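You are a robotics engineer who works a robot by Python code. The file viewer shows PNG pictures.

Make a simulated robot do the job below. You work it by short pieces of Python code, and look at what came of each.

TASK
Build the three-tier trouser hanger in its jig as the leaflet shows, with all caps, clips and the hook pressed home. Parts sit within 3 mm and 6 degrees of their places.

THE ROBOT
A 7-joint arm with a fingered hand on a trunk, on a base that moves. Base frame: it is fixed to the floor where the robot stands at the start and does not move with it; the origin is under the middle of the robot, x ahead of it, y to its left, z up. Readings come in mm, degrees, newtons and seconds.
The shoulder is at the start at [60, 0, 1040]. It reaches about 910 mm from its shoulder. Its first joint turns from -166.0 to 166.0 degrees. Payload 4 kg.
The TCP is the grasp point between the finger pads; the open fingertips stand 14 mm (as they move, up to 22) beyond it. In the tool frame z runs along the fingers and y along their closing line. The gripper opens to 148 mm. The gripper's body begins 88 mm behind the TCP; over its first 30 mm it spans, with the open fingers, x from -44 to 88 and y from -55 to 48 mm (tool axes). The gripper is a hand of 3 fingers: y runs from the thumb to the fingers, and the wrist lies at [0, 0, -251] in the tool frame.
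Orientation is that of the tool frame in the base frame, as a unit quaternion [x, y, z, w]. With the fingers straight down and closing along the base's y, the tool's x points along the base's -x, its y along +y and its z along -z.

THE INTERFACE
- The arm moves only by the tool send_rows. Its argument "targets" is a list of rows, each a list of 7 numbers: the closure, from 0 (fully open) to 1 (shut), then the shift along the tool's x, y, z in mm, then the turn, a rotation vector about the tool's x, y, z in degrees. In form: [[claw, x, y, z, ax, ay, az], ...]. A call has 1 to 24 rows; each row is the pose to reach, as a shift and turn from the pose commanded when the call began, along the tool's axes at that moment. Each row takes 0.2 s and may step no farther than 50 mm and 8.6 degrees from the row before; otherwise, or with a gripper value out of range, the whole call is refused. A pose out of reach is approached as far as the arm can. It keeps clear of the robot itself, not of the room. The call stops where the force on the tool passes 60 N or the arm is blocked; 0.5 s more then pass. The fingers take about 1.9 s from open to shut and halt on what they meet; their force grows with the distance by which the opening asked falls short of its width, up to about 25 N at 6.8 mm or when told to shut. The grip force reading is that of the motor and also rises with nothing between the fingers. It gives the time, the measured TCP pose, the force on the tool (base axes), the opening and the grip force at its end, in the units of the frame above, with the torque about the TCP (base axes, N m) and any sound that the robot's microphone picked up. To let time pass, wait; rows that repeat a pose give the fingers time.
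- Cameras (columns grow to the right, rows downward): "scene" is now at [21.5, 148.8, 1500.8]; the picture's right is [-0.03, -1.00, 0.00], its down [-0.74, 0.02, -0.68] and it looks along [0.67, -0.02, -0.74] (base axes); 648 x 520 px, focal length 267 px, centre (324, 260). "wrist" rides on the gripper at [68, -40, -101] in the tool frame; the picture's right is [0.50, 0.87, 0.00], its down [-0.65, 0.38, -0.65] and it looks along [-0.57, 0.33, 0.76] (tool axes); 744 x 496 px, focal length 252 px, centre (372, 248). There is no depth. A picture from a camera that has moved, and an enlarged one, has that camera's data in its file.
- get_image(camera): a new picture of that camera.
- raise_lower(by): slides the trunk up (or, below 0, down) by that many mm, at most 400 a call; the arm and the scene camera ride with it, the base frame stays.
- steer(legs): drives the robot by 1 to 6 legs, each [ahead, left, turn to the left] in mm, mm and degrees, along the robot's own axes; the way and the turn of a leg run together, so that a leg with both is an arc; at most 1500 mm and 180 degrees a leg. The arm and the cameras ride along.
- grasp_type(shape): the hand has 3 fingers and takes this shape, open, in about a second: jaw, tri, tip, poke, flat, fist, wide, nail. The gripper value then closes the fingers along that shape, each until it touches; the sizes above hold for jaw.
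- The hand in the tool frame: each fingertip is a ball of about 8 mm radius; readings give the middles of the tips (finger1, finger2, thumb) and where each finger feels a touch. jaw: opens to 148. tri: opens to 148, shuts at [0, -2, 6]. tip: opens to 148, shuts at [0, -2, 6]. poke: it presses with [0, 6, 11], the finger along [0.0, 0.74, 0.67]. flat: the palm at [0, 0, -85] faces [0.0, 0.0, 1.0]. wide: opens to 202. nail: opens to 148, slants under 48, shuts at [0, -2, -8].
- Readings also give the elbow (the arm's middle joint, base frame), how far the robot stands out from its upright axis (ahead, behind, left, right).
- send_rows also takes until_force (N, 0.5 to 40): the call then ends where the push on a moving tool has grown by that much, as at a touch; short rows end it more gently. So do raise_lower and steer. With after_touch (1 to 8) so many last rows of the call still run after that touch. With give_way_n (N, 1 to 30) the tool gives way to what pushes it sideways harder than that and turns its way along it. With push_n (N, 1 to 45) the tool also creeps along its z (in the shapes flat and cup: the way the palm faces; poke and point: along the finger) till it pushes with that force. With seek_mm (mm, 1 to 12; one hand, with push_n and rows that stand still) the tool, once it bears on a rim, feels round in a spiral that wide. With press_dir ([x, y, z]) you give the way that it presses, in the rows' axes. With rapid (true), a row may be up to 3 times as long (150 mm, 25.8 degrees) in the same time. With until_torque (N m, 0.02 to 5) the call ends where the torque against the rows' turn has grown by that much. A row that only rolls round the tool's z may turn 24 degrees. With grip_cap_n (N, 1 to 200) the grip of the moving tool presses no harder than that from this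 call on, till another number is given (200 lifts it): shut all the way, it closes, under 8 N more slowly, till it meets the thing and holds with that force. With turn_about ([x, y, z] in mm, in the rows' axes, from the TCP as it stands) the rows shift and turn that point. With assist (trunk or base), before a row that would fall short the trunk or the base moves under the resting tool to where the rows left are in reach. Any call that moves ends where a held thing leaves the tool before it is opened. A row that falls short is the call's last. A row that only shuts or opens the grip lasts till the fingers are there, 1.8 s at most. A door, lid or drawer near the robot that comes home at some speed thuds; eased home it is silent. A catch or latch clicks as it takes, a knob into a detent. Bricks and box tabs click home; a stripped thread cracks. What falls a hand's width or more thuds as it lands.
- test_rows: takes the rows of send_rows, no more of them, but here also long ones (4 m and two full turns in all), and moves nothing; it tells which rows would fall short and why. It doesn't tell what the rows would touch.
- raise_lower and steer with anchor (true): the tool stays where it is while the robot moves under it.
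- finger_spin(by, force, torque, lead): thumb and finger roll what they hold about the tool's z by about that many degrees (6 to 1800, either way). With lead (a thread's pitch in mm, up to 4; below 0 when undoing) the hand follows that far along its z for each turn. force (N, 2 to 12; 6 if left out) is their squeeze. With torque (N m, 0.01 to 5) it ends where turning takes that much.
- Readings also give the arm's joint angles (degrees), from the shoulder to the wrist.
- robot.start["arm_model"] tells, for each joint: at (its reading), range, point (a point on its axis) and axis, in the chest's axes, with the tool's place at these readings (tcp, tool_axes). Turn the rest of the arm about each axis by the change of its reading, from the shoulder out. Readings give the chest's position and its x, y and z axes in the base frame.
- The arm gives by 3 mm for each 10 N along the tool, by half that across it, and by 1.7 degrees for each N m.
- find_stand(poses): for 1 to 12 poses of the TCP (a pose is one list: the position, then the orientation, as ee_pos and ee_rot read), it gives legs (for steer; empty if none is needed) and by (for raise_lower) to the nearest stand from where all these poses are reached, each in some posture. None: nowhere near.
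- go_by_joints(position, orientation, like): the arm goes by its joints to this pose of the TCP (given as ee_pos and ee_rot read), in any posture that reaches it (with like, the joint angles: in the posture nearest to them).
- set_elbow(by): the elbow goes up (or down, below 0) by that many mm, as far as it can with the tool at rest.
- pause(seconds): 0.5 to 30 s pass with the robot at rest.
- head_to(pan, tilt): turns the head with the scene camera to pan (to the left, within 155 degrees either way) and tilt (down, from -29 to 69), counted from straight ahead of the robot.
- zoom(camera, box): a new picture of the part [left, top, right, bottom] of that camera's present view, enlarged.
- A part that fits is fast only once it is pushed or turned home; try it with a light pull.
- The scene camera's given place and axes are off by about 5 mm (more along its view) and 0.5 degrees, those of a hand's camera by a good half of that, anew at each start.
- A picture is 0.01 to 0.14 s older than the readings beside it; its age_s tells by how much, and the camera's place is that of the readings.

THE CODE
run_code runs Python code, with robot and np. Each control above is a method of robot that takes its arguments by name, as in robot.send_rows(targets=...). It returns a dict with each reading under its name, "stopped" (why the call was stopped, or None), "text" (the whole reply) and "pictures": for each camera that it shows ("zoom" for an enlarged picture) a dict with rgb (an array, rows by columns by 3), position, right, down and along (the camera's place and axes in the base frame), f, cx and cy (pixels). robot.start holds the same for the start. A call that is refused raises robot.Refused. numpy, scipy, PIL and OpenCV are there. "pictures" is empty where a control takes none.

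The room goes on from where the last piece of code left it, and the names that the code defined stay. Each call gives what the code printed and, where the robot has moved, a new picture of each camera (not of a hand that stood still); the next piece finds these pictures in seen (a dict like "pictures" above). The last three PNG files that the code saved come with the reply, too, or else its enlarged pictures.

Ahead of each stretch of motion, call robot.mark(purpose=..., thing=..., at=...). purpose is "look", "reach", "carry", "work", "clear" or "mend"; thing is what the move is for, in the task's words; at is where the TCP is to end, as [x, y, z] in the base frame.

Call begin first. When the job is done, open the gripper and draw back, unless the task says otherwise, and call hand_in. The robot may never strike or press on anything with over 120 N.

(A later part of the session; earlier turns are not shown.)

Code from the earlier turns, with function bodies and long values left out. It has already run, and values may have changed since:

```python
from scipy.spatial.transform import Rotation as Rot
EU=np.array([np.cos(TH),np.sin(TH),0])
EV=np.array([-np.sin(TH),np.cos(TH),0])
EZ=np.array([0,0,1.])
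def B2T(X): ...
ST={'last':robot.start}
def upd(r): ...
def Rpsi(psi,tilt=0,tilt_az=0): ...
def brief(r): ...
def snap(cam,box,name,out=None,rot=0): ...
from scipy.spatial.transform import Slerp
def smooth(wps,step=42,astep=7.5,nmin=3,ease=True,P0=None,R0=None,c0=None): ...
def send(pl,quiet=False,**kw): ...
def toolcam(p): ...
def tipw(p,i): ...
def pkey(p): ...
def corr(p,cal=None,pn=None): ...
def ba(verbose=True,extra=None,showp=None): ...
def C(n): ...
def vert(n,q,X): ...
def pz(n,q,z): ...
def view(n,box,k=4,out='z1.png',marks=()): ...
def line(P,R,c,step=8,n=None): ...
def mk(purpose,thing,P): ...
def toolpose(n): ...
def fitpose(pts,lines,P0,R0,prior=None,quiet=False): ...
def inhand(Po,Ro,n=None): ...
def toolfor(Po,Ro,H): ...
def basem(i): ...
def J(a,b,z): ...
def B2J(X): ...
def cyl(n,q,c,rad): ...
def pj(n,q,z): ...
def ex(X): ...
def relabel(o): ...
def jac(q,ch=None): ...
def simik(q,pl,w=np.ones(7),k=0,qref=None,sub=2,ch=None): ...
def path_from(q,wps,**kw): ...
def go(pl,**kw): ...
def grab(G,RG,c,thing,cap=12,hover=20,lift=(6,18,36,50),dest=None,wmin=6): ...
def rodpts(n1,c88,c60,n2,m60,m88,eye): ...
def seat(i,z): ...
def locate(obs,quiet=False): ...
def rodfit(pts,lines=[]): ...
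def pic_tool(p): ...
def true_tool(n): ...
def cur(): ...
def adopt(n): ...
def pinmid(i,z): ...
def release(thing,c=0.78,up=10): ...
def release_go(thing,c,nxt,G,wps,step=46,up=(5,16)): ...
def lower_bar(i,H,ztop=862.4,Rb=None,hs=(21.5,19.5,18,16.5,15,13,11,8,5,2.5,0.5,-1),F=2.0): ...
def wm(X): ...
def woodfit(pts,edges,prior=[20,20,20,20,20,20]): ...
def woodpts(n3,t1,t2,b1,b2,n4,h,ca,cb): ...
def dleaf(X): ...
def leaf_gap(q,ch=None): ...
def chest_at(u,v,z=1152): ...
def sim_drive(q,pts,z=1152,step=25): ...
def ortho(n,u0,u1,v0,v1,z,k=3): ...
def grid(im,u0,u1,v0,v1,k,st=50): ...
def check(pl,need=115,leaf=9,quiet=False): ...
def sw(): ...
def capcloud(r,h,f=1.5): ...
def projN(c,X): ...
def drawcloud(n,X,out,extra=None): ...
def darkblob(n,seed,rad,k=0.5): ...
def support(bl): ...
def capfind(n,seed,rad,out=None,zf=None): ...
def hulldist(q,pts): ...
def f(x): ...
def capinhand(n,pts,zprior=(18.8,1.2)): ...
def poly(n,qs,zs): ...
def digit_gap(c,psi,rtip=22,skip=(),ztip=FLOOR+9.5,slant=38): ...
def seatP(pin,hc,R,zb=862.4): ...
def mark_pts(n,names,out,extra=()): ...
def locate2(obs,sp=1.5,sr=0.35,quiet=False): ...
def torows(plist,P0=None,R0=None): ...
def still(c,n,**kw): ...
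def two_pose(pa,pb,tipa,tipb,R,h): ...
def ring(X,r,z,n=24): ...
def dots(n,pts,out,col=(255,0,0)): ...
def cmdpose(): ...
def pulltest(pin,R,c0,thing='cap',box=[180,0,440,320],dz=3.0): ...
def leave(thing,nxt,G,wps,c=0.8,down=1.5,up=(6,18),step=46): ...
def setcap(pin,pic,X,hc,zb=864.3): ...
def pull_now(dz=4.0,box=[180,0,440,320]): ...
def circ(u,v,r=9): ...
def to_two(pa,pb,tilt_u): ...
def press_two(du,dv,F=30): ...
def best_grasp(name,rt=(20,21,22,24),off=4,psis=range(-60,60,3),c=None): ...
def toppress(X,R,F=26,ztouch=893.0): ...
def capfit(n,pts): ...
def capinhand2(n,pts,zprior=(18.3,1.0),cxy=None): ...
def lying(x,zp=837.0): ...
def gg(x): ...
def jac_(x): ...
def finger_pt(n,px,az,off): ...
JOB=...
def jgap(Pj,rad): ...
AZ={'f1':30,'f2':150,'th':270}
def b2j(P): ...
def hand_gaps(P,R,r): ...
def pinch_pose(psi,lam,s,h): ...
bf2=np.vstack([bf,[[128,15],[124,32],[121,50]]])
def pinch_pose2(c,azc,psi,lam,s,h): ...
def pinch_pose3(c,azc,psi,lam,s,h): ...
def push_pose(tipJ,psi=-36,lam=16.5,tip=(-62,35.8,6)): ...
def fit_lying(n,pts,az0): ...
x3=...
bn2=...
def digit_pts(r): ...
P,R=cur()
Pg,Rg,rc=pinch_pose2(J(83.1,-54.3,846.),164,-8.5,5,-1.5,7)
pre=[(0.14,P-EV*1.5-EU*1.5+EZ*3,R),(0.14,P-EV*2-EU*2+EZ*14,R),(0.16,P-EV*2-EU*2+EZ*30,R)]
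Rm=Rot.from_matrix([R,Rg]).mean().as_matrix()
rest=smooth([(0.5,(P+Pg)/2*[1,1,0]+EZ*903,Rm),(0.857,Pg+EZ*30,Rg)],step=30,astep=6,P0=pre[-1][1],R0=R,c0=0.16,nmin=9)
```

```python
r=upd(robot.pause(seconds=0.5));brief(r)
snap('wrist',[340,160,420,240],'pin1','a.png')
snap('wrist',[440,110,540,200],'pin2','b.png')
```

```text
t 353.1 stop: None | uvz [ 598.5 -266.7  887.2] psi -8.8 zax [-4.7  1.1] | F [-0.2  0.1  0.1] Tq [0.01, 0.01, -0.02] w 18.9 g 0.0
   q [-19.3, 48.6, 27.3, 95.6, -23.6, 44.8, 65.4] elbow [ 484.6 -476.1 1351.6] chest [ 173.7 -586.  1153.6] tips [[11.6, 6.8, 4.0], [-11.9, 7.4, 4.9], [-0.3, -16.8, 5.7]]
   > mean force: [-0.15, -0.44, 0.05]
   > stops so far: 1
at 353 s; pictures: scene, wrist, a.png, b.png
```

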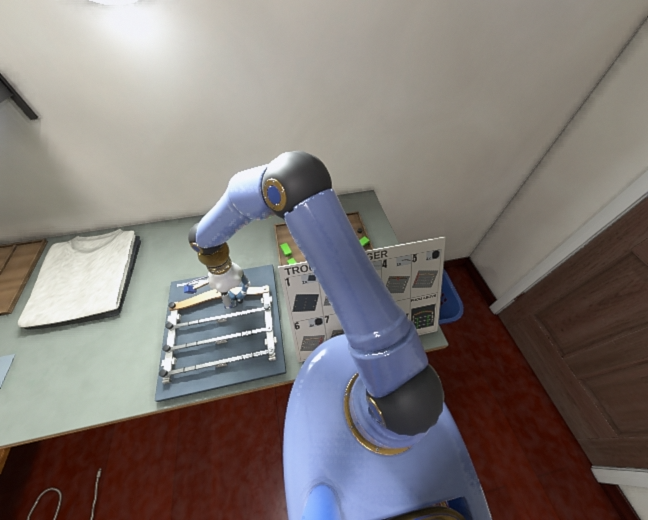

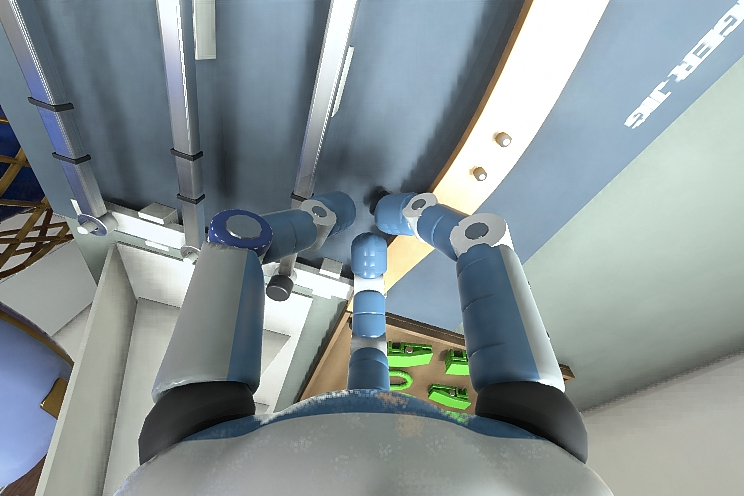

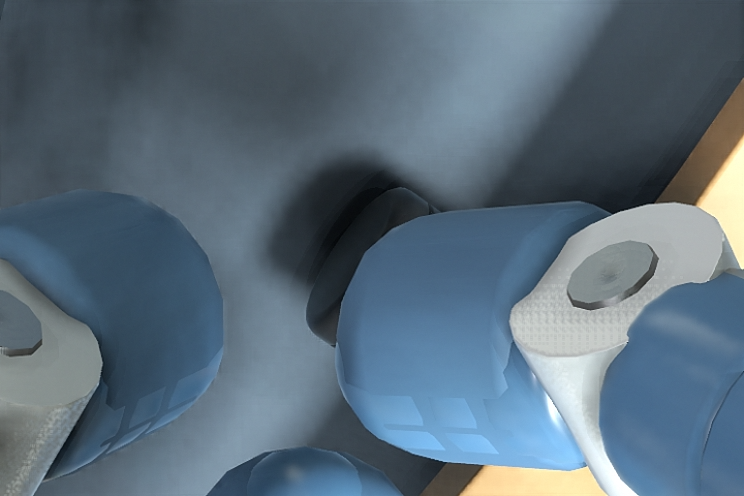

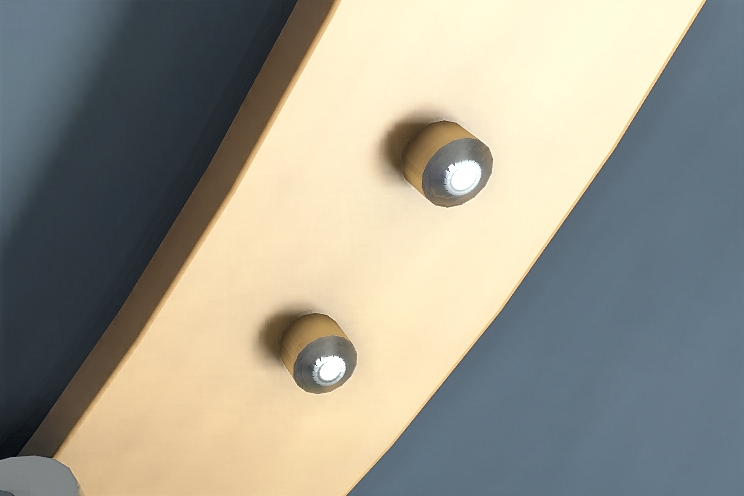

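```python
r=still(0.80,1)
r=still(0.85,2)
```

```text
t 353.7 stop: None | uvz [ 598.5 -266.7  887.2] psi -8.8 zax [-4.7  1.1] | F [0.3 0.2 0.6] Tq [-0.02, -0.02, -0.04] w 29.3 g 0.0
   q [-19.3, 48.6, 27.3, 95.6, -23.6, 44.8, 65.4] elbow [ 484.6 -476.1 1351.6] chest [ 173.7 -586.  1153.6] tips [[19.2, 11.6, 6.2], [-18.9, 11.1, 5.9], [0.1, -22.8, 6.1]]
   > mean force: [-0.05, -0.06, 0.34]
   > joints allow a turn about the tool's z of: [170.0, -260.0]
   > stops so far: 1
t 355.0 stop: None | uvz [ 598.5 -266.7  887.2] psi -8.8 zax [-4.7  1.1] | F [-0.6  0.4  0. ] Tq [-0.01, -0.03, -0.05] w 21.4 g 0.0
   q [-19.3, 48.6, 27.3, 95.6, -23.6, 44.8, 65.4] elbow [ 484.6 -476.1 1351.6] chest [ 173.7 -586.  1153.6] tips [[16.1, 8.4, 6.2], [-15.9, 8.6, 5.9], [-0.4, -19.1, 5.9]]
   > mean force: [-0.05, -0.2, 0.15]
   > joints allow a turn about the tool's z of: [170.0, -260.0]
   > stops so far: 1
at 355 s; pictures: scene, wrist
```

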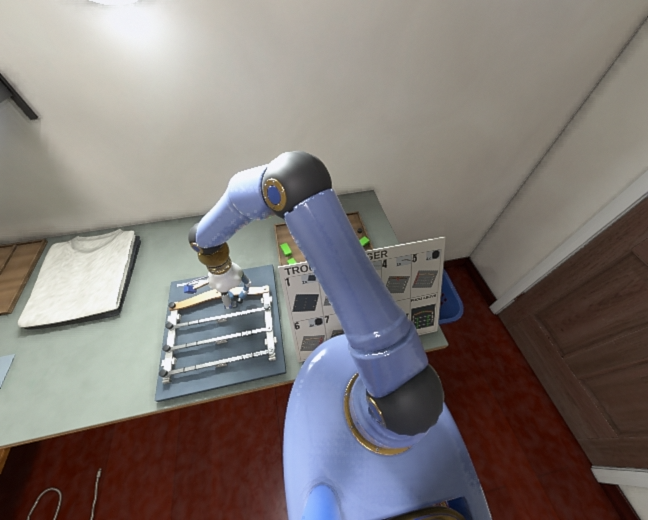

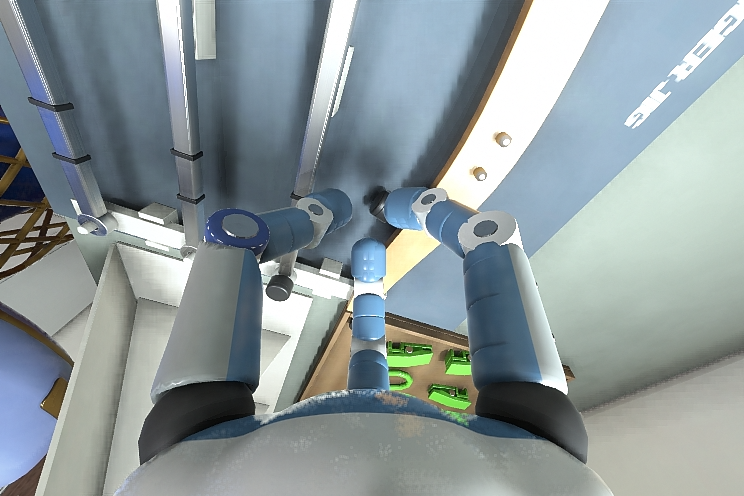

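```python
snap('wrist',[340,160,420,240],'pin1');snap('wrist',[440,110,540,200],'pin2')
print('studs now',pj('pin2',(461,178),869.4),pj('pin2',(329,371),869.4))
snap('wrist',[265,130,365,230],'pin3')
dots('pin1',lying(x3,837)[::2],'a.png');dots('pin3',[J(37.4,b,862) for b in np.arange(-70,0,3.)]+[J(28,b,862) for b in np.arange(-70,0,3.)],'b.png')
P,R=true_tool('pin1');tips=np.array(ST['last']['fingertips']);print([B2J(P+R@t) for t in tips],B2T(P),B2T(cur()[0]),B2T(Pg))
```

```text
studs now [116.1   8.7 869.4] [116.3  -8.9 869.4]
[array([ 84.2, -37.6, 880.6]), array([ 79.3, -69.2, 880.7]), array([ 54.5, -49.5, 883.1])] [ 598.7 -268.3  887.4] [ 598.6 -267.6  887.3] [ 598.6 -268.7  859.2]
at 355 s; pictures: a.png, b.png
```

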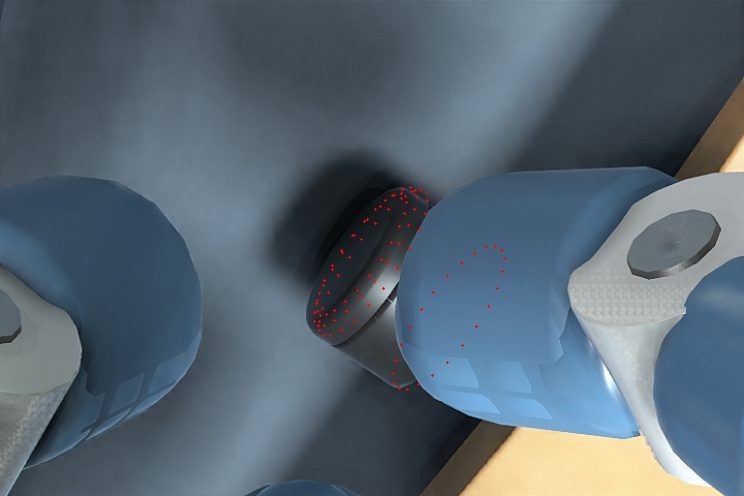

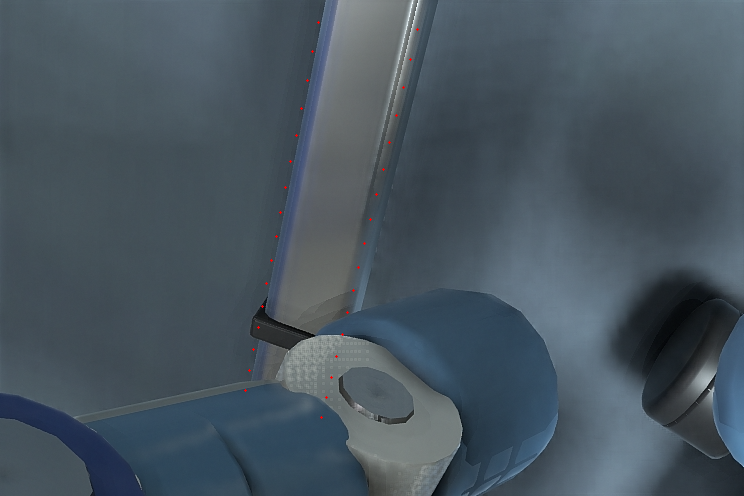

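```python
adopt('pin1');P,R=cur();T=P-EU*0.6-EV*1.0
r=send([(0.85,T-EZ*h,R) for h in (6,12,17,21,24,26,27.5,29)],until_force=2.0)
snap('wrist',[320,165,440,265],'pin4','a.png');P,R=true_tool('pin4');print([B2J(P+R@t) for t in np.array(ST['last']['fingertips'])])
```

```text
t 356.8 stop: stopped in row 6: the force on the tool changed by as much as was asked; the commanded pose now lies on the row's line, as far along as the tool got | uvz [ 597.7 -269.4  864.6] psi -8.6 zax [-4.7  1.1] | F [-0.3  0.1  1.2] Tq [0.05, -0.05, 0.0] w 22.5 g 0.1
   q [-20.2, 51.0, 25.8, 95.8, -24.5, 42.1, 65.9] elbow [ 490.1 -472.4 1342.3] chest [ 173.6 -586.1 1153.6] tips [[16.1, 8.4, 6.2], [-15.9, 8.6, 5.9], [-0.4, -19.1, 5.9]]
   > touch: [[31.6, 21.8, -0.6], -, -]
   > joints allow a turn about the tool's z of: [170.0, -260.0]
   > stops so far: 1
   > stopped in row 6: the force on the tool changed by as much as was asked; the commanded pose now lies on the row's line, as far along as the tool got
[array([ 83.2, -38. , 857.7]), array([ 78.3, -69.7, 857.9]), array([ 53.5, -49.9, 860.2])]
at 357 s; pictures: scene, wrist, a.png
```

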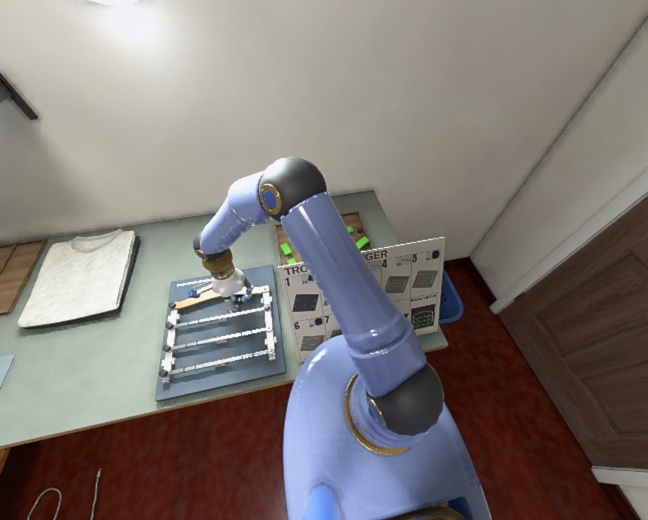

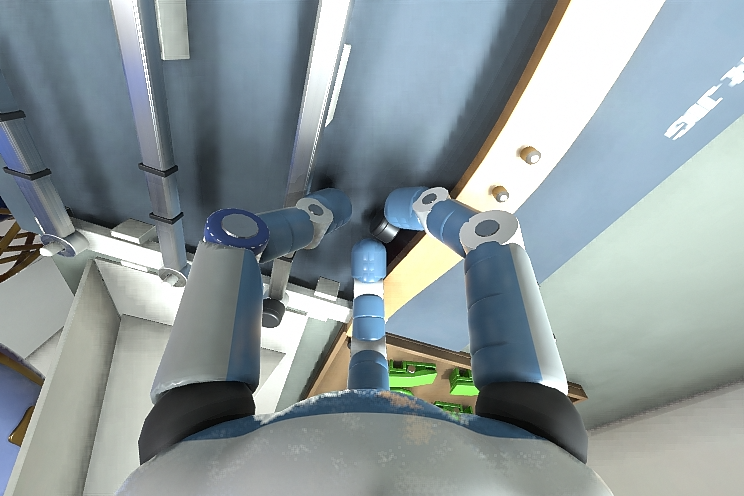

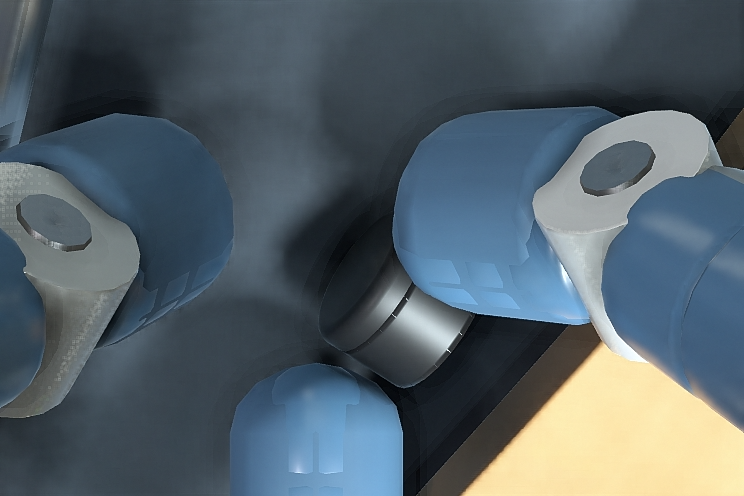

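```python
P,R=true_tool('pin4');print('touch',B2J(P+R@np.array([31.6,21.8,-0.6])))
print('model gaps now',{k:(round(float(v[0]),1),v[1]) for k,v in hand_gaps(P-EZ*1.0,R,18.3).items()})
x4=fit_lying('pin4',[(319,320),(326,285),(350,248),(335,347),(365,370),(398,388),(420,383),(450,353),(472,320)],164)
OFFR=0
def digit_pts(r):
    tip=np.array([r,5.5]);dj=np.array([r+13.5+OFFR,-9]);mj=np.array([41+0.5*r+OFFR,-40])
    return [(*(tip+(dj-tip)*t),9.3) for t in np.linspace(0,1,12)]+[(*(dj+(mj-dj)*t),9.5+2*t) for t in np.linspace(0.2,1,5)]
for OFFR in (2,4,6,8): print(OFFR,{k:(round(float(v[0]),1),v[1]) for k,v in hand_gaps(P-EZ*1.0,R,18.3).items()})
```

```text
touch [ 99.5 -25.  863.5]
model gaps now {'f1': (1.7, 'bar'), 'f2': (2.1, 'bar'), 'th': (3.0, 'rod')}
lying cap, jig [ 82.4 -54.2 846. ] az 165 res [ 2.3 -1.8 -0.7  1.  -1.8  0.4 -1.3  0.2  0.3]
2 {'f1': (0.7, 'bar'), 'f2': (1.2, 'bar'), 'th': (1.8, 'rod')}
4 {'f1': (-0.0, 'bar'), 'f2': (0.5, 'bar'), 'th': (1.0, 'rod')}
6 {'f1': (-0.7, 'bar'), 'f2': (-0.1, 'bar'), 'th': (0.3, 'rod')}
8 {'f1': (-1.3, 'bar'), 'f2': (-0.7, 'bar'), 'th': (-0.4, 'rod')}
at 357 s; pictures: none, as the robot has not moved
```

```python
OFFR=4
r=still(0.88,1)
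P,R=cur();T=P-EU*0.4-EV*0.2
r=send([(0.88,T-EZ*h,R) for h in (1.5,3,4.5,5.5)],until_force=3)
snap('wrist',[320,165,440,265],'pin5','a.png');P,R=true_tool('pin5');print([B2J(P+R@t) for t in np.array(ST['last']['fingertips'])])
```

```text
t 357.8 stop: None | uvz [ 598.  -268.9  866.3] psi -8.8 zax [-4.7  1.1] | F [-1.   0.  -0.3] Tq [-0.0, -0.01, -0.01] w 16.1 g 0.1
   q [-20.2, 51.0, 25.9, 95.6, -24.4, 42.3, 65.8] elbow [ 490.1 -472.4 1342.3] chest [ 173.7 -586.  1153.6] tips [[13.2, 6.3, 5.9], [-14.9, 6.2, 5.6], [0.1, -14.1, 5.3]]
   > mean force: [0.06, 0.02, 0.22]
   > joints allow a turn about the tool's z of: [170.0, -260.0]
   > stops so far: 1
t 359.3 stop: stopped in row 4: the force on the tool changed by as much as was asked; the commanded pose now lies on the row's line, as far along as the tool got | uvz [ 597.5 -268.   864.2] psi -8.6 zax [-4.7  1.1] | F [-0.6 -0.1  0.5] Tq [0.0, -0.04, 0.02] w 17.7 g 0.1
   q [-20.3, 51.1, 25.7, 95.8, -24.5, 41.9, 65.9] elbow [ 492.2 -468.5 1339.5] chest [ 173.6 -586.1 1153.6] tips [[14.8, 7.6, 6.1], [-14.9, 9.0, 6.1], [-0.5, -17.1, 6.0]]
   > touch: [[29.6, 23.3, -3.0], -, -]
   > joints allow a turn about the tool's z of: [170.0, -260.0]
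   > stops so far: 1
   > stopped in row 4: the force on the tool changed by as much as was asked; the commanded pose now lies on the row's line, as far along as the tool got
[array([ 81.1, -39. , 857.2]), array([ 77.6, -68.6, 856.9]), array([ 54.3, -50.2, 859.3])]
at 359 s; pictures: scene, wrist, a.png
```

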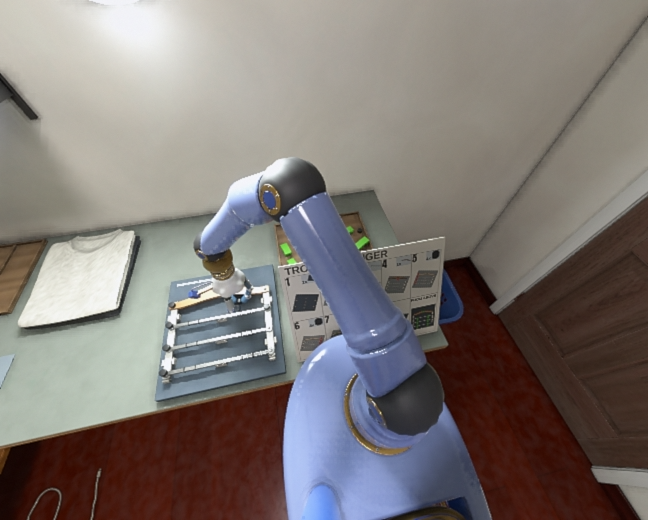

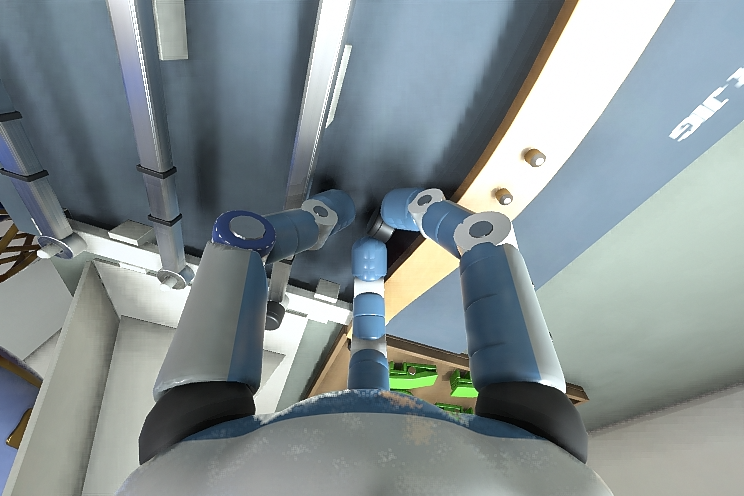

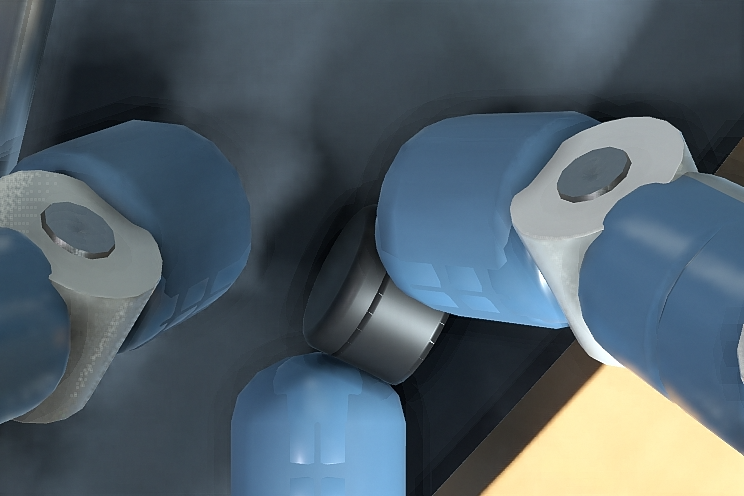

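```python
x5=fit_lying('pin5',[(302,328),(308,290),(330,245),(360,208),(318,350),(394,385),(412,374),(435,343),(450,315)],164)
r=still(1,2,grip_cap_n=5)
snap('wrist',[320,165,440,265],'pin6','a.png')
```

```text
lying cap, jig [ 78.8 -54.  846. ] az 171 res [ 1.1 -1.9 -2.5 -3.1 -0.6 -0.9 -2.6 -1.7 -1.2]
t 360.6 stop: None | uvz [ 597.8 -267.9  864.2] psi -8.8 zax [-4.7  1.1] | F [0.  0.5 0.3] Tq [-0.03, -0.04, -0.02] w 7.0 g 3.4
   q [-20.3, 51.2, 25.7, 95.7, -24.5, 41.9, 65.9] elbow [ 492.2 -468.5 1339.5] chest [ 173.7 -586.  1153.6] tips [[11.4, 4.6, 5.5], [-13.6, 6.9, 6.0], [0.0, -6.6, 5.5]]
   > mean force: [-0.08, 0.09, 0.77]
   > touch: [[7.3, 6.2, 9.5], [-8.0, 6.2, 9.5], [0.1, -0.5, 6.1]]
   > joints allow a turn about the tool's z of: [170.0, -260.0]
   > stops so far: 1
at 361 s; pictures: scene, wrist, a.png
```

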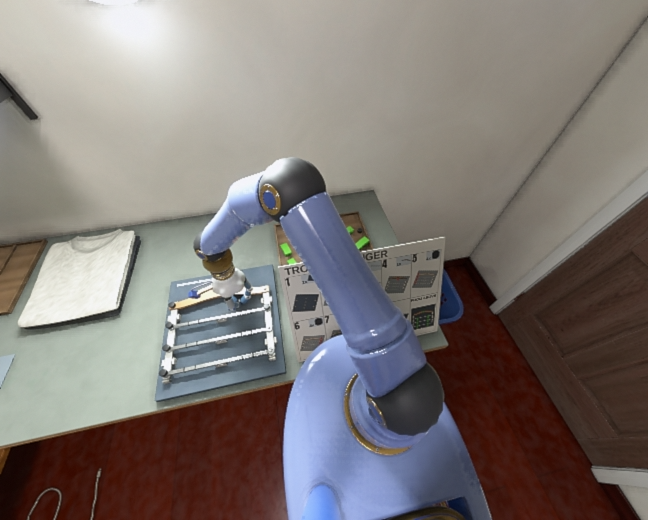

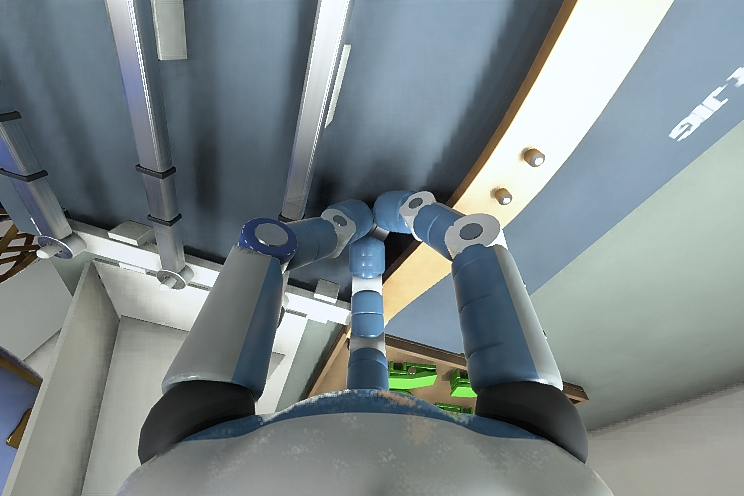

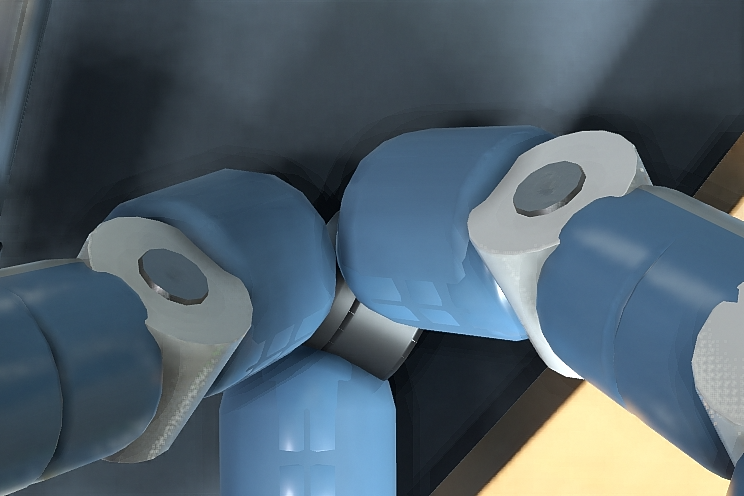

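```python
P,R=cur()
r=send([(1,P+EZ*h-EU*0.2*h,R) for h in (1.5,3,5)])
snap('wrist',[320,165,440,265],'pin7','a.png')
```

```text
t 361.5 stop: None | uvz [ 596.2 -268.8  868. ] psi -8.8 zax [-4.7  1.1] | F [-0.3 -0.4 -0.8] Tq [-0.02, -0.03, 0.0] w 7.1 g 3.5
   q [-20.2, 50.5, 25.9, 96.0, -24.2, 42.3, 65.8] elbow [ 490.9 -475.4 1343.9] chest [ 173.6 -586.1 1153.6] tips [[10.8, 5.4, 5.0], [-12.5, 6.2, 4.9], [0.1, -6.7, 5.4]]
   > touch: [[7.2, 5.2, 10.7], [-8.7, 7.5, 11.3], [1.6, 0.6, 6.1]]
   > joints allow a turn about the tool's z of: [170.0, -260.0]
   > stops so far: 1
at 362 s; pictures: scene, wrist, a.png
```

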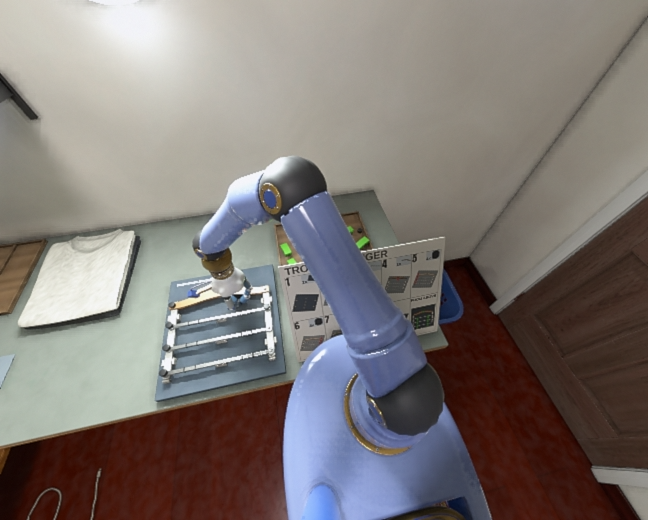

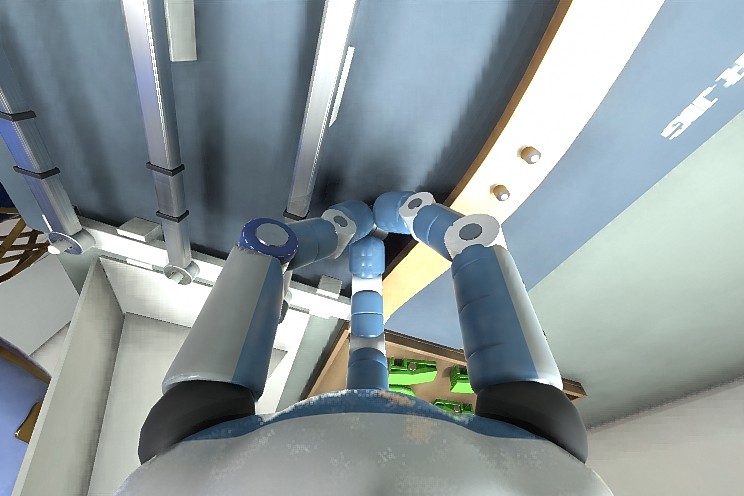

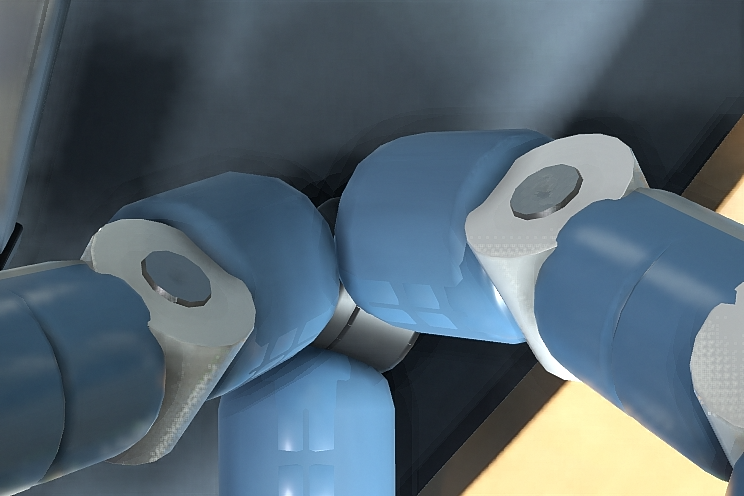

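```python
def hand_gaps3(P,R,rs):
    out={}
    for (k,a),r_ in zip(AZ.items(),rs):
        e=np.array([np.cos(np.radians(a)),np.sin(np.radians(a)),0])
        g=min(jgap(b2j(P+R@(e*x+[0,0,z])),rad) for x,z,rad in digit_pts(r_));out[k]=(round(float(g[0]),1),g[1])
    return out
P,R=cur()
print('check, at the last touch',hand_gaps3(P-EZ*4.8+EU*1.4,R,(16.6,17.4,17.1)))
for b in (-52,-35,-20):
    for a in (64,66,68,70):
        print(a,b,[ (z,min(hand_gaps3(J(a,b,z-1),R,(16,16,8)).values())) for z in (861,859,857,855)])
snap('wrist',[320,165,440,265],'pin8','a.png')
```

```text
check, at the last touch {'f1': (0.9, 'bar'), 'f2': (1.0, 'bar'), 'th': (1.4, 'rod')}
64 -52 [(861, (-1.2, 'rod')), (859, (-2.6, 'rod')), (857, (-4.1, 'rod')), (855, (-5.5, 'rod'))]
66 -52 [(861, (0.2, 'rod')), (859, (-1.3, 'rod')), (857, (-2.7, 'rod')), (855, (-4.0, 'rod'))]
68 -52 [(861, (1.6, 'rod')), (859, (0.2, 'rod')), (857, (-1.2, 'rod')), (855, (-2.3, 'rod'))]
70 -52 [(861, (1.3, 'bar')), (859, (0.4, 'bar')), (857, (-0.2, 'bar')), (855, (-1.5, 'bar'))]
64 -35 [(861, (-1.2, 'rod')), (859, (-2.6, 'rod')), (857, (-4.1, 'rod')), (855, (-5.5, 'rod'))]
66 -35 [(861, (0.2, 'rod')), (859, (-1.3, 'rod')), (857, (-2.7, 'rod')), (855, (-4.0, 'rod'))]
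68 -35 [(861, (1.6, 'rod')), (859, (0.2, 'rod')), (857, (-1.2, 'rod')), (855, (-2.3, 'rod'))]
70 -35 [(861, (2.6, 'bar')), (859, (1.6, 'rod')), (857, (0.4, 'rod')), (855, (-0.5, 'rod'))]
64 -20 [(861, (-1.2, 'rod')), (859, (-2.6, 'rod')), (857, (-4.1, 'rod')), (855, (-5.5, 'rod'))]
66 -20 [(861, (0.2, 'rod')), (859, (-1.3, 'rod')), (857, (-2.7, 'rod')), (855, (-4.0, 'rod'))]
68 -20 [(861, (1.6, 'rod')), (859, (0.2, 'rod')), (857, (-1.2, 'rod')), (855, (-2.3, 'rod'))]
70 -20 [(861, (2.7, 'bar')), (859, (1.6, 'rod')), (857, (0.4, 'rod')), (855, (-0.5, 'bar'))]
at 362 s; pictures: a.png
```

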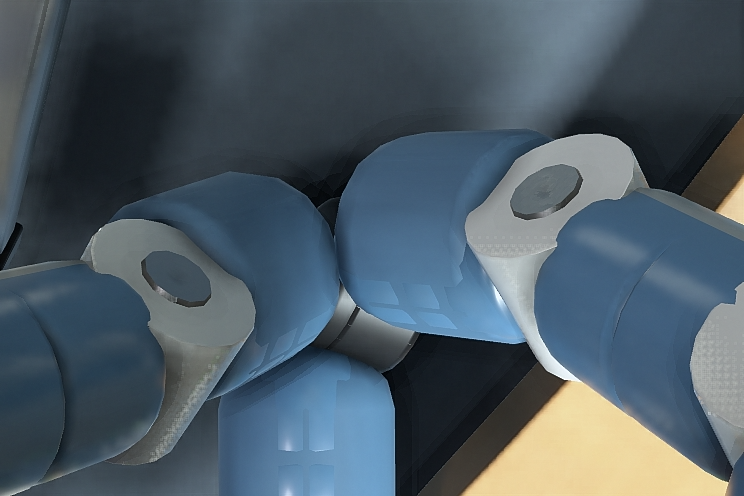

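```python
P,R=cur();print(b2j(P))
r=send([(1,J(70.7,-47,867),R),(1,J(70,-39,866.5),R),(1,J(69.4,-32,866),R)])
P,R=cur();T=J(69.4,-32,0)
r=send([(1,T+EZ*z,R) for z in (864,862,860,858.5,857,855.5)],until_force=8)
snap('wrist',[320,165,440,265],'pin9','a.png')
```

```text
[ 71.1 -53.1 868.2]
t 362.6 stop: None | uvz [ 593.9 -246.3  866. ] psi -8.8 zax [-4.8  1. ] | F [0.7 0.  0.2] Tq [0.01, -0.02, 0.01] w 7.1 g 3.1
   q [-23.0, 52.2, 25.6, 92.7, -23.9, 43.7, 67.2] elbow [ 495.  -459.4 1330.6] chest [ 173.6 -586.  1153.6] tips [[10.8, 5.4, 5.0], [-12.5, 6.2, 4.9], [0.1, -6.7, 5.4]]
   > touch: [[6.0, 5.8, 12.2], [-8.9, 6.8, 10.7], [0.5, 1.5, 6.4]]
   > joints allow a turn about the tool's z of: [160.0, -260.0]
   > stops so far: 1
t 364.0 stop: stopped in row 5: the force on the tool changed by as much as was asked; the commanded pose now lies on the row's line, as far along as the tool got | uvz [ 592.8 -246.2  863.9] psi -8.8 zax [-4.7  1.1] | F [-0.7  1.3  2.8] Tq [0.03, -0.01, 0.0] w 7.9 g 4.7
   q [-23.1, 52.5, 25.4, 92.7, -23.9, 43.3, 67.1] elbow [ 490.3 -458.8 1333.6] chest [ 173.5 -586.1 1153.6] tips [[10.8, 5.4, 5.0], [-12.6, 4.9, 4.9], [0.1, -6.6, 5.2]]
   > touch: [[6.9, 5.9, 10.6], [-9.0, 6.3, 12.0], [0.1, -0.4, 5.0]]
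   > joints allow a turn about the tool's z of: [160.0, -260.0]
   > stops so far: 1
   > stopped in row 5: the force on the tool changed by as much as was asked; the commanded pose now lies on the row's line, as far along as the tool got
at 364 s; pictures: scene, wrist, a.png
```

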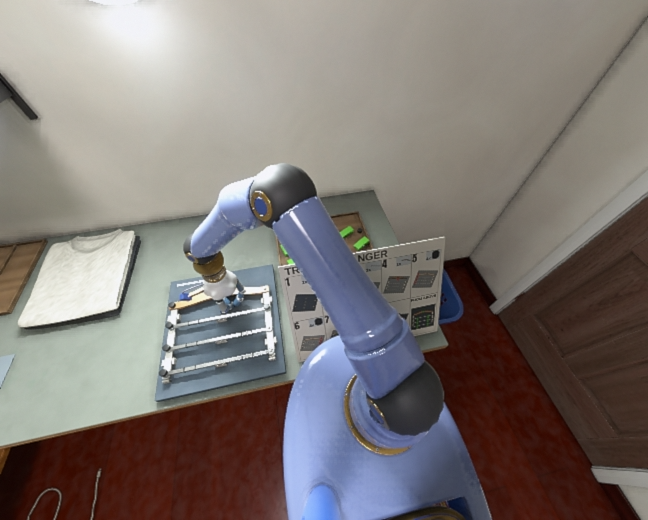

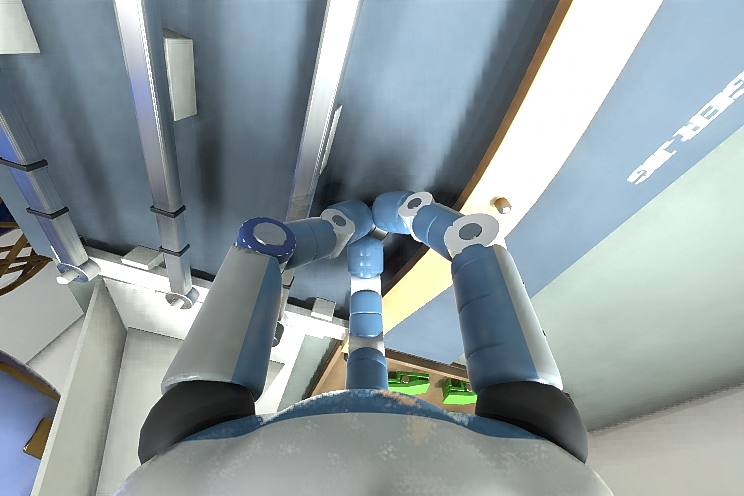

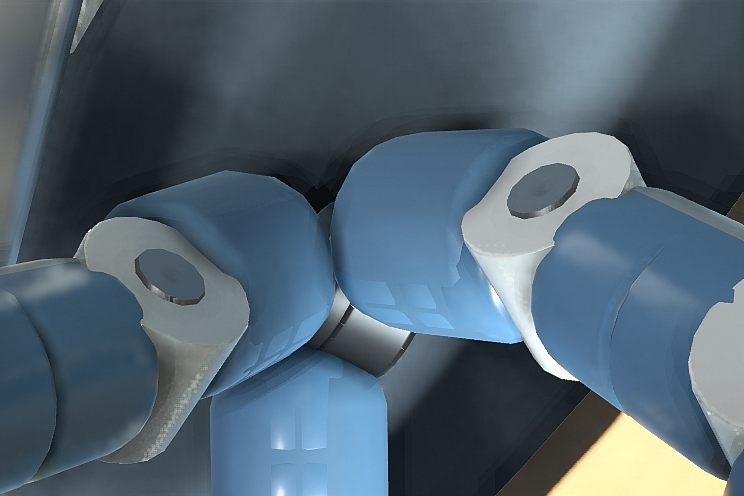

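```python
P,R=cur();cc=np.array([-0.8,6.3,15.0])
def stand_pose(a,b,psi,lam):
    R_=Rpsi(psi,lam,psi+180);ax=R_@np.array([0,np.cos(np.radians(4.8)),-np.sin(np.radians(4.8))])
    ext=5.85*abs(ax[2])+9*np.sqrt(1-ax[2]**2)
    return J(a,b,838+ext)-R_@cc,R_,np.degrees(np.arccos(-ax[2]))
def path_to(Ps,Rs):
    Rm=Slerp([0,1],Rot.from_matrix([R,Rs]))
    return [(1,P+EZ*16,R),(1,P+EZ*32+EU*8,R),(1,J(125,-38,903),Rm(0.25).as_matrix()),(1,Ps+EZ*26-EU*6,Rm(0.8).as_matrix()),(1,Ps+EZ*9,Rs)]
for psi in (-30,-45,-60,-75,-90):
    for (a,b) in ((168,-40),(168,-90)):
        Ps,Rs,off=stand_pose(a,b,psi,54);print(psi,a,b,'%.0f'%off,end=' ')
        try: check(smooth(path_to(Ps,Rs)+[(1,Ps,Rs)],step=25))
        except Exception as e: print(e)
```

```text
-30 168 -40 41 rows 12 leaf gaps [-65. -69.  55.  75.  18.] end swivel -124 end q [ 355.  107.  121.   30.  280.  108. -296.] margins [-233.  -27.    6.   10. -158.  -13. -124.] NOT OK
-30 168 -90 41 rows 12 leaf gaps [-71. -71. 127. 227. 169.] end swivel -37 end q [ 0. 83. 36. 51.  0. 90. 50.] margins [141.  22. 110.   7. 141.   4. 105.] NOT OK
-45 168 -40 41 rows 12 leaf gaps [-31. -30. 127. 227. 170.] end swivel -40 end q [-6. 90. 39. 34.  7. 87. 60.] margins [141.  28. 108.  32. 141.  28. 105.] NOT OK
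-45 168 -90 41 rows 12 leaf gaps [-13.  -9. 127. 227. 170.] end swivel -39 end q [ 1. 86. 38. 43.  6. 85. 56.] margins [141.  32. 109.  41. 141.  30. 105.] NOT OK
-60 168 -40 41 rows 14 leaf gaps [ 20.  20. 127. 227. 169.] end swivel -41 end q [ 5. 81. 40. 62. 12. 63. 63.] margins [141.  37. 107.  54. 141.  51. 105.] OK
-60 168 -90 41 rows 14 leaf gaps [ 29.  25. 127. 227. 169.] end swivel -39 end q [11. 79. 39. 66. 12. 64. 60.] margins [141.  39. 108.  54. 141.  50. 105.] OK
-75 168 -40 41 rows 15 leaf gaps [ 46.  29. 127. 227. 170.] end swivel -43 end q [13. 76. 43. 81. 17. 42. 66.] margins [141.  42. 104.  54. 141.  62. 105.] OK
-75 168 -90 41 rows 15 leaf gaps [ 54.  28. 127. 222. 170.] end swivel -42 end q [19. 75. 42. 83. 17. 45. 62.] margins [141.  43. 105.  54. 141.  62. 105.] OK
-90 168 -40 41 rows 17 leaf gaps [ 52.  13. 111. 227. 170.] end swivel -50 end q [21. 75. 49. 96. 21. 21. 68.] margins [141.  43.  98.  51. 141.  66. 103.] OK
-90 168 -90 41 rows 17 leaf gaps [ 61.  11. 111. 212. 170.] end swivel -48 end q [27. 74. 47. 98. 21. 24. 64.] margins [137.  44.  99.  48. 141.  66. 105.] OK
at 364 s; pictures: none, as the robot has not moved
```

```python
Ps,Rs,off=stand_pose(168,-62,-69,54)
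mk('mend','cap',Ps)
pl=smooth(path_to(Ps,Rs),step=22,astep=7)
for c_,P_,R_ in pl: print(b2j(P_+R_@cc).round(0).tolist(),min(hand_gaps3(P_,R_,(13,13,7)).values()),round(float(jgap(b2j(P_+R_@cc),10.7)[0]),1))
```

```text
[73.0, -32.0, 858.0] (12.3, 'rod') 15.7
[79.0, -33.0, 878.0] (22.5, 'bar') 15.4
[93.0, -33.0, 883.0] (21.6, 'bar') 11.6
[111.0, -35.0, 886.0] (19.9, 'stud') 13.0
[125.0, -38.0, 887.0] (23.5, 'bar') 14.1
[134.0, -41.0, 886.0] (24.3, 'bar') 16.1
[141.0, -46.0, 885.0] (25.8, 'bar') 19.2
[147.0, -51.0, 884.0] (27.6, 'bar') 22.8
[152.0, -57.0, 881.0] (29.5, 'bar') 26.3
[157.0, -61.0, 878.0] (31.1, 'bar') 29.4
[161.0, -64.0, 875.0] (32.3, 'bar') 32.1
[164.0, -64.0, 872.0] (32.8, 'bar') 34.1
[166.0, -63.0, 866.0] (31.7, 'bar') 35.5
[167.0, -62.0, 860.0] (29.8, 'bar') 36.7
[168.0, -62.0, 857.0] (29.1, 'bar') 37.2
at 364 s; pictures: none, as the robot has not moved
```

```python
r=go(pl)
snap('wrist',[320,165,440,265],'pin10','a.png')
snap('scene',[200,245,290,320],'pin11','b.png')
```

```text
rows 15 leaf gaps [ 48.  34. 127. 227. 169.] end swivel -41 end q [13. 76. 41. 76. 15. 51. 64.] margins [141.  42. 106.  54. 141.  59. 105.] OK
t 367.5 stop: None | uvz [ 699.1 -285.   871.1] psi -69.0 zax [-16.9  43. ] | F [-0.  -0.1 -0.4] Tq [-0.01, 0.0, 0.0] w 6.3 g 3.8
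   q [12.6, 75.8, 41.2, 75.1, 14.7, 52.0, 64.3] elbow [ 563.8 -630.3 1213.2] chest [ 172.9 -585.5 1154.9] tips [[10.8, 5.4, 5.0], [-12.7, 6.7, 5.7], [0.1, -6.6, 5.2]]
   > touch: [[6.8, 5.7, 12.1], [-8.2, 7.0, 11.8], [-0.2, 0.0, 6.7]]
   > joints allow a turn about the tool's z of: [130.0, -280.0]
   > stops so far: 1
   swivel -41 leaf gaps [ 47.  34. 181. 260. 207.]
at 367 s; pictures: scene, wrist, a.png, b.png
```

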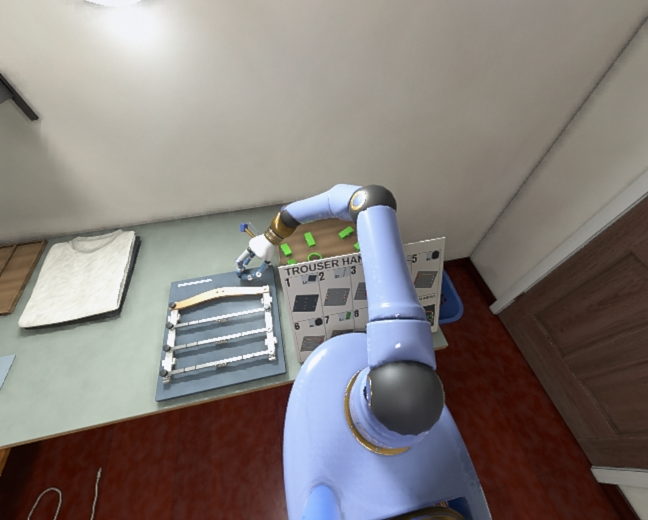

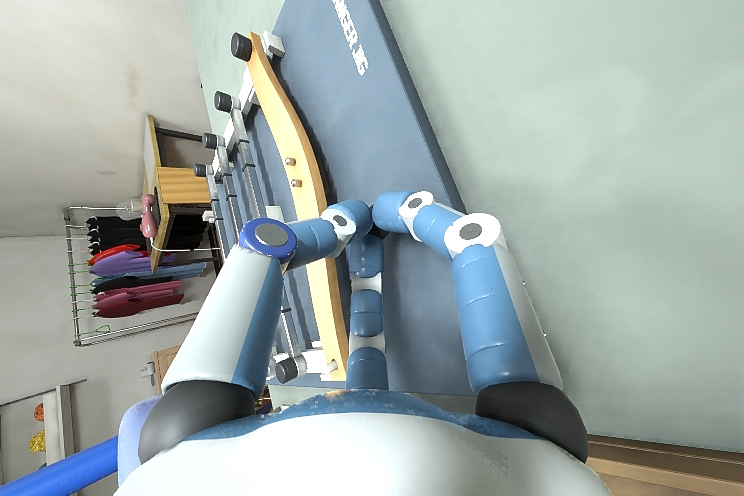

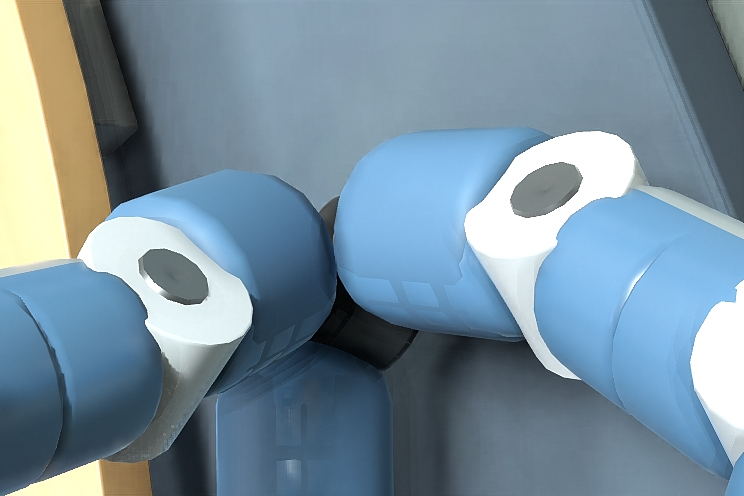

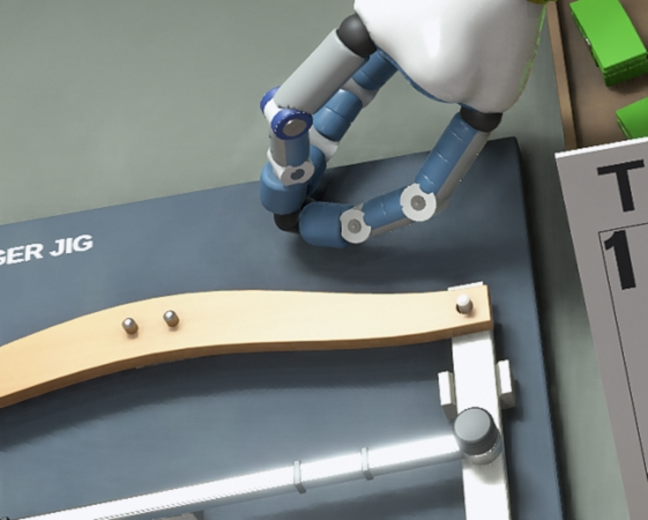

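```python
cc=np.array([-0.8,6.3,16.3])
Ps,Rs,off=stand_pose(168,-62,-69,59);print(off,B2T(Ps))
pl=[(1,Ps+EZ*h,Rs) for h in (6,3.5,1.5,0,-1.5,-3)]
assert check(pl)
r=send(pl,until_force=1.2)
snap('scene',[230,262,275,298],'pin12','a.png')
```

```text
35.8 [ 697.5 -286.9  861.8]
rows 6 leaf gaps [ 21.  13. 190. 261. 209.] end swivel -45 end q [15. 81. 43. 73. 16. 54. 61.] margins [149.  37. 104.  71. 148.  61. 111.] OK
t 369.3 stop: stopped in row 6: the force on the tool changed by as much as was asked; the commanded pose now lies on the row's line, as far along as the tool got | uvz [ 697.1 -287.5  862.5] psi -68.7 zax [-17.3  46. ] | F [ 0.2 -0.3  0.7] Tq [-0.02, -0.03, -0.02] w 6.2 g 3.9
   q [14.8, 80.3, 42.9, 73.4, 16.1, 53.7, 60.4] elbow [ 563.6 -646.3 1186.8] chest [ 172.9 -585.5 1154.9] tips [[10.7, 5.2, 5.7], [-12.7, 6.7, 5.7], [0.1, -6.6, 5.2]]
   > touch: [[7.2, 5.9, 12.2], [-8.5, 6.9, 12.6], [-0.3, -0.3, 6.0]]
   > joints allow a turn about the tool's z of: [130.0, -270.0]
   > stops so far: 1
   > stopped in row 6: the force on the tool changed by as much as was asked; the commanded pose now lies on the row's line, as far along as the tool got
at 369 s; pictures: scene, wrist, a.png
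```

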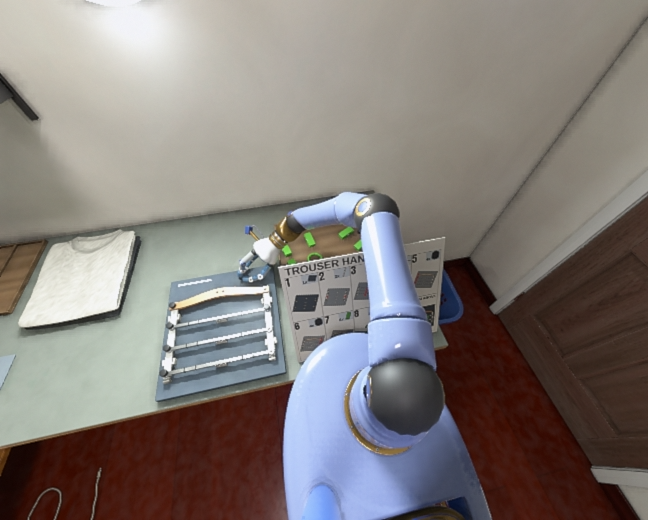

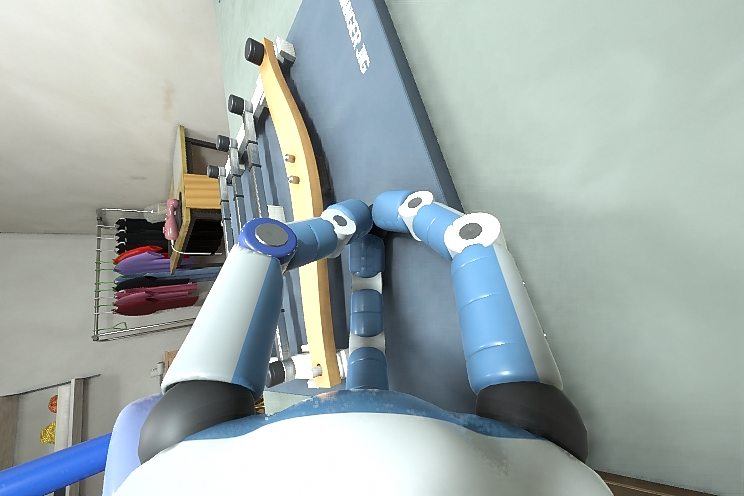

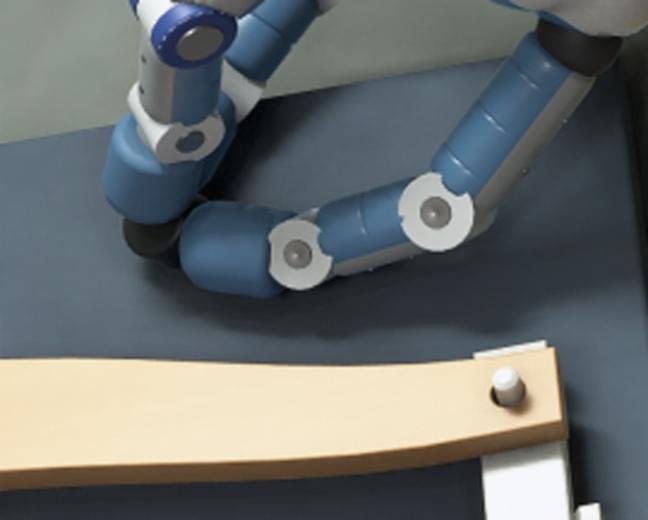

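```python
r=still(0.84,2)
snap('scene',[230,262,275,298],'pin13','a.png')
snap('wrist',[320,165,440,265],'pin14','b.png')
```

```text
t 370.6 stop: None | uvz [ 696.7 -286.5  862.4] psi -68.7 zax [-17.3  46. ] | F [0.4 0.3 0.3] Tq [0.02, -0.0, 0.01] w 24.6 g 0.0
   q [14.8, 80.2, 43.0, 73.6, 16.2, 53.6, 60.4] elbow [ 563.5 -647.1 1188.3] chest [ 172.9 -585.5 1154.9] tips [[18.4, 10.3, 6.0], [-16.8, 10.0, 5.9], [0.4, -19.5, 6.4]]
   > mean force: [0.07, -0.01, 0.02]
   > joints allow a turn about the tool's z of: [130.0, -270.0]
   > stops so far: 1
at 371 s; pictures: scene, wrist, a.png, b.png
```

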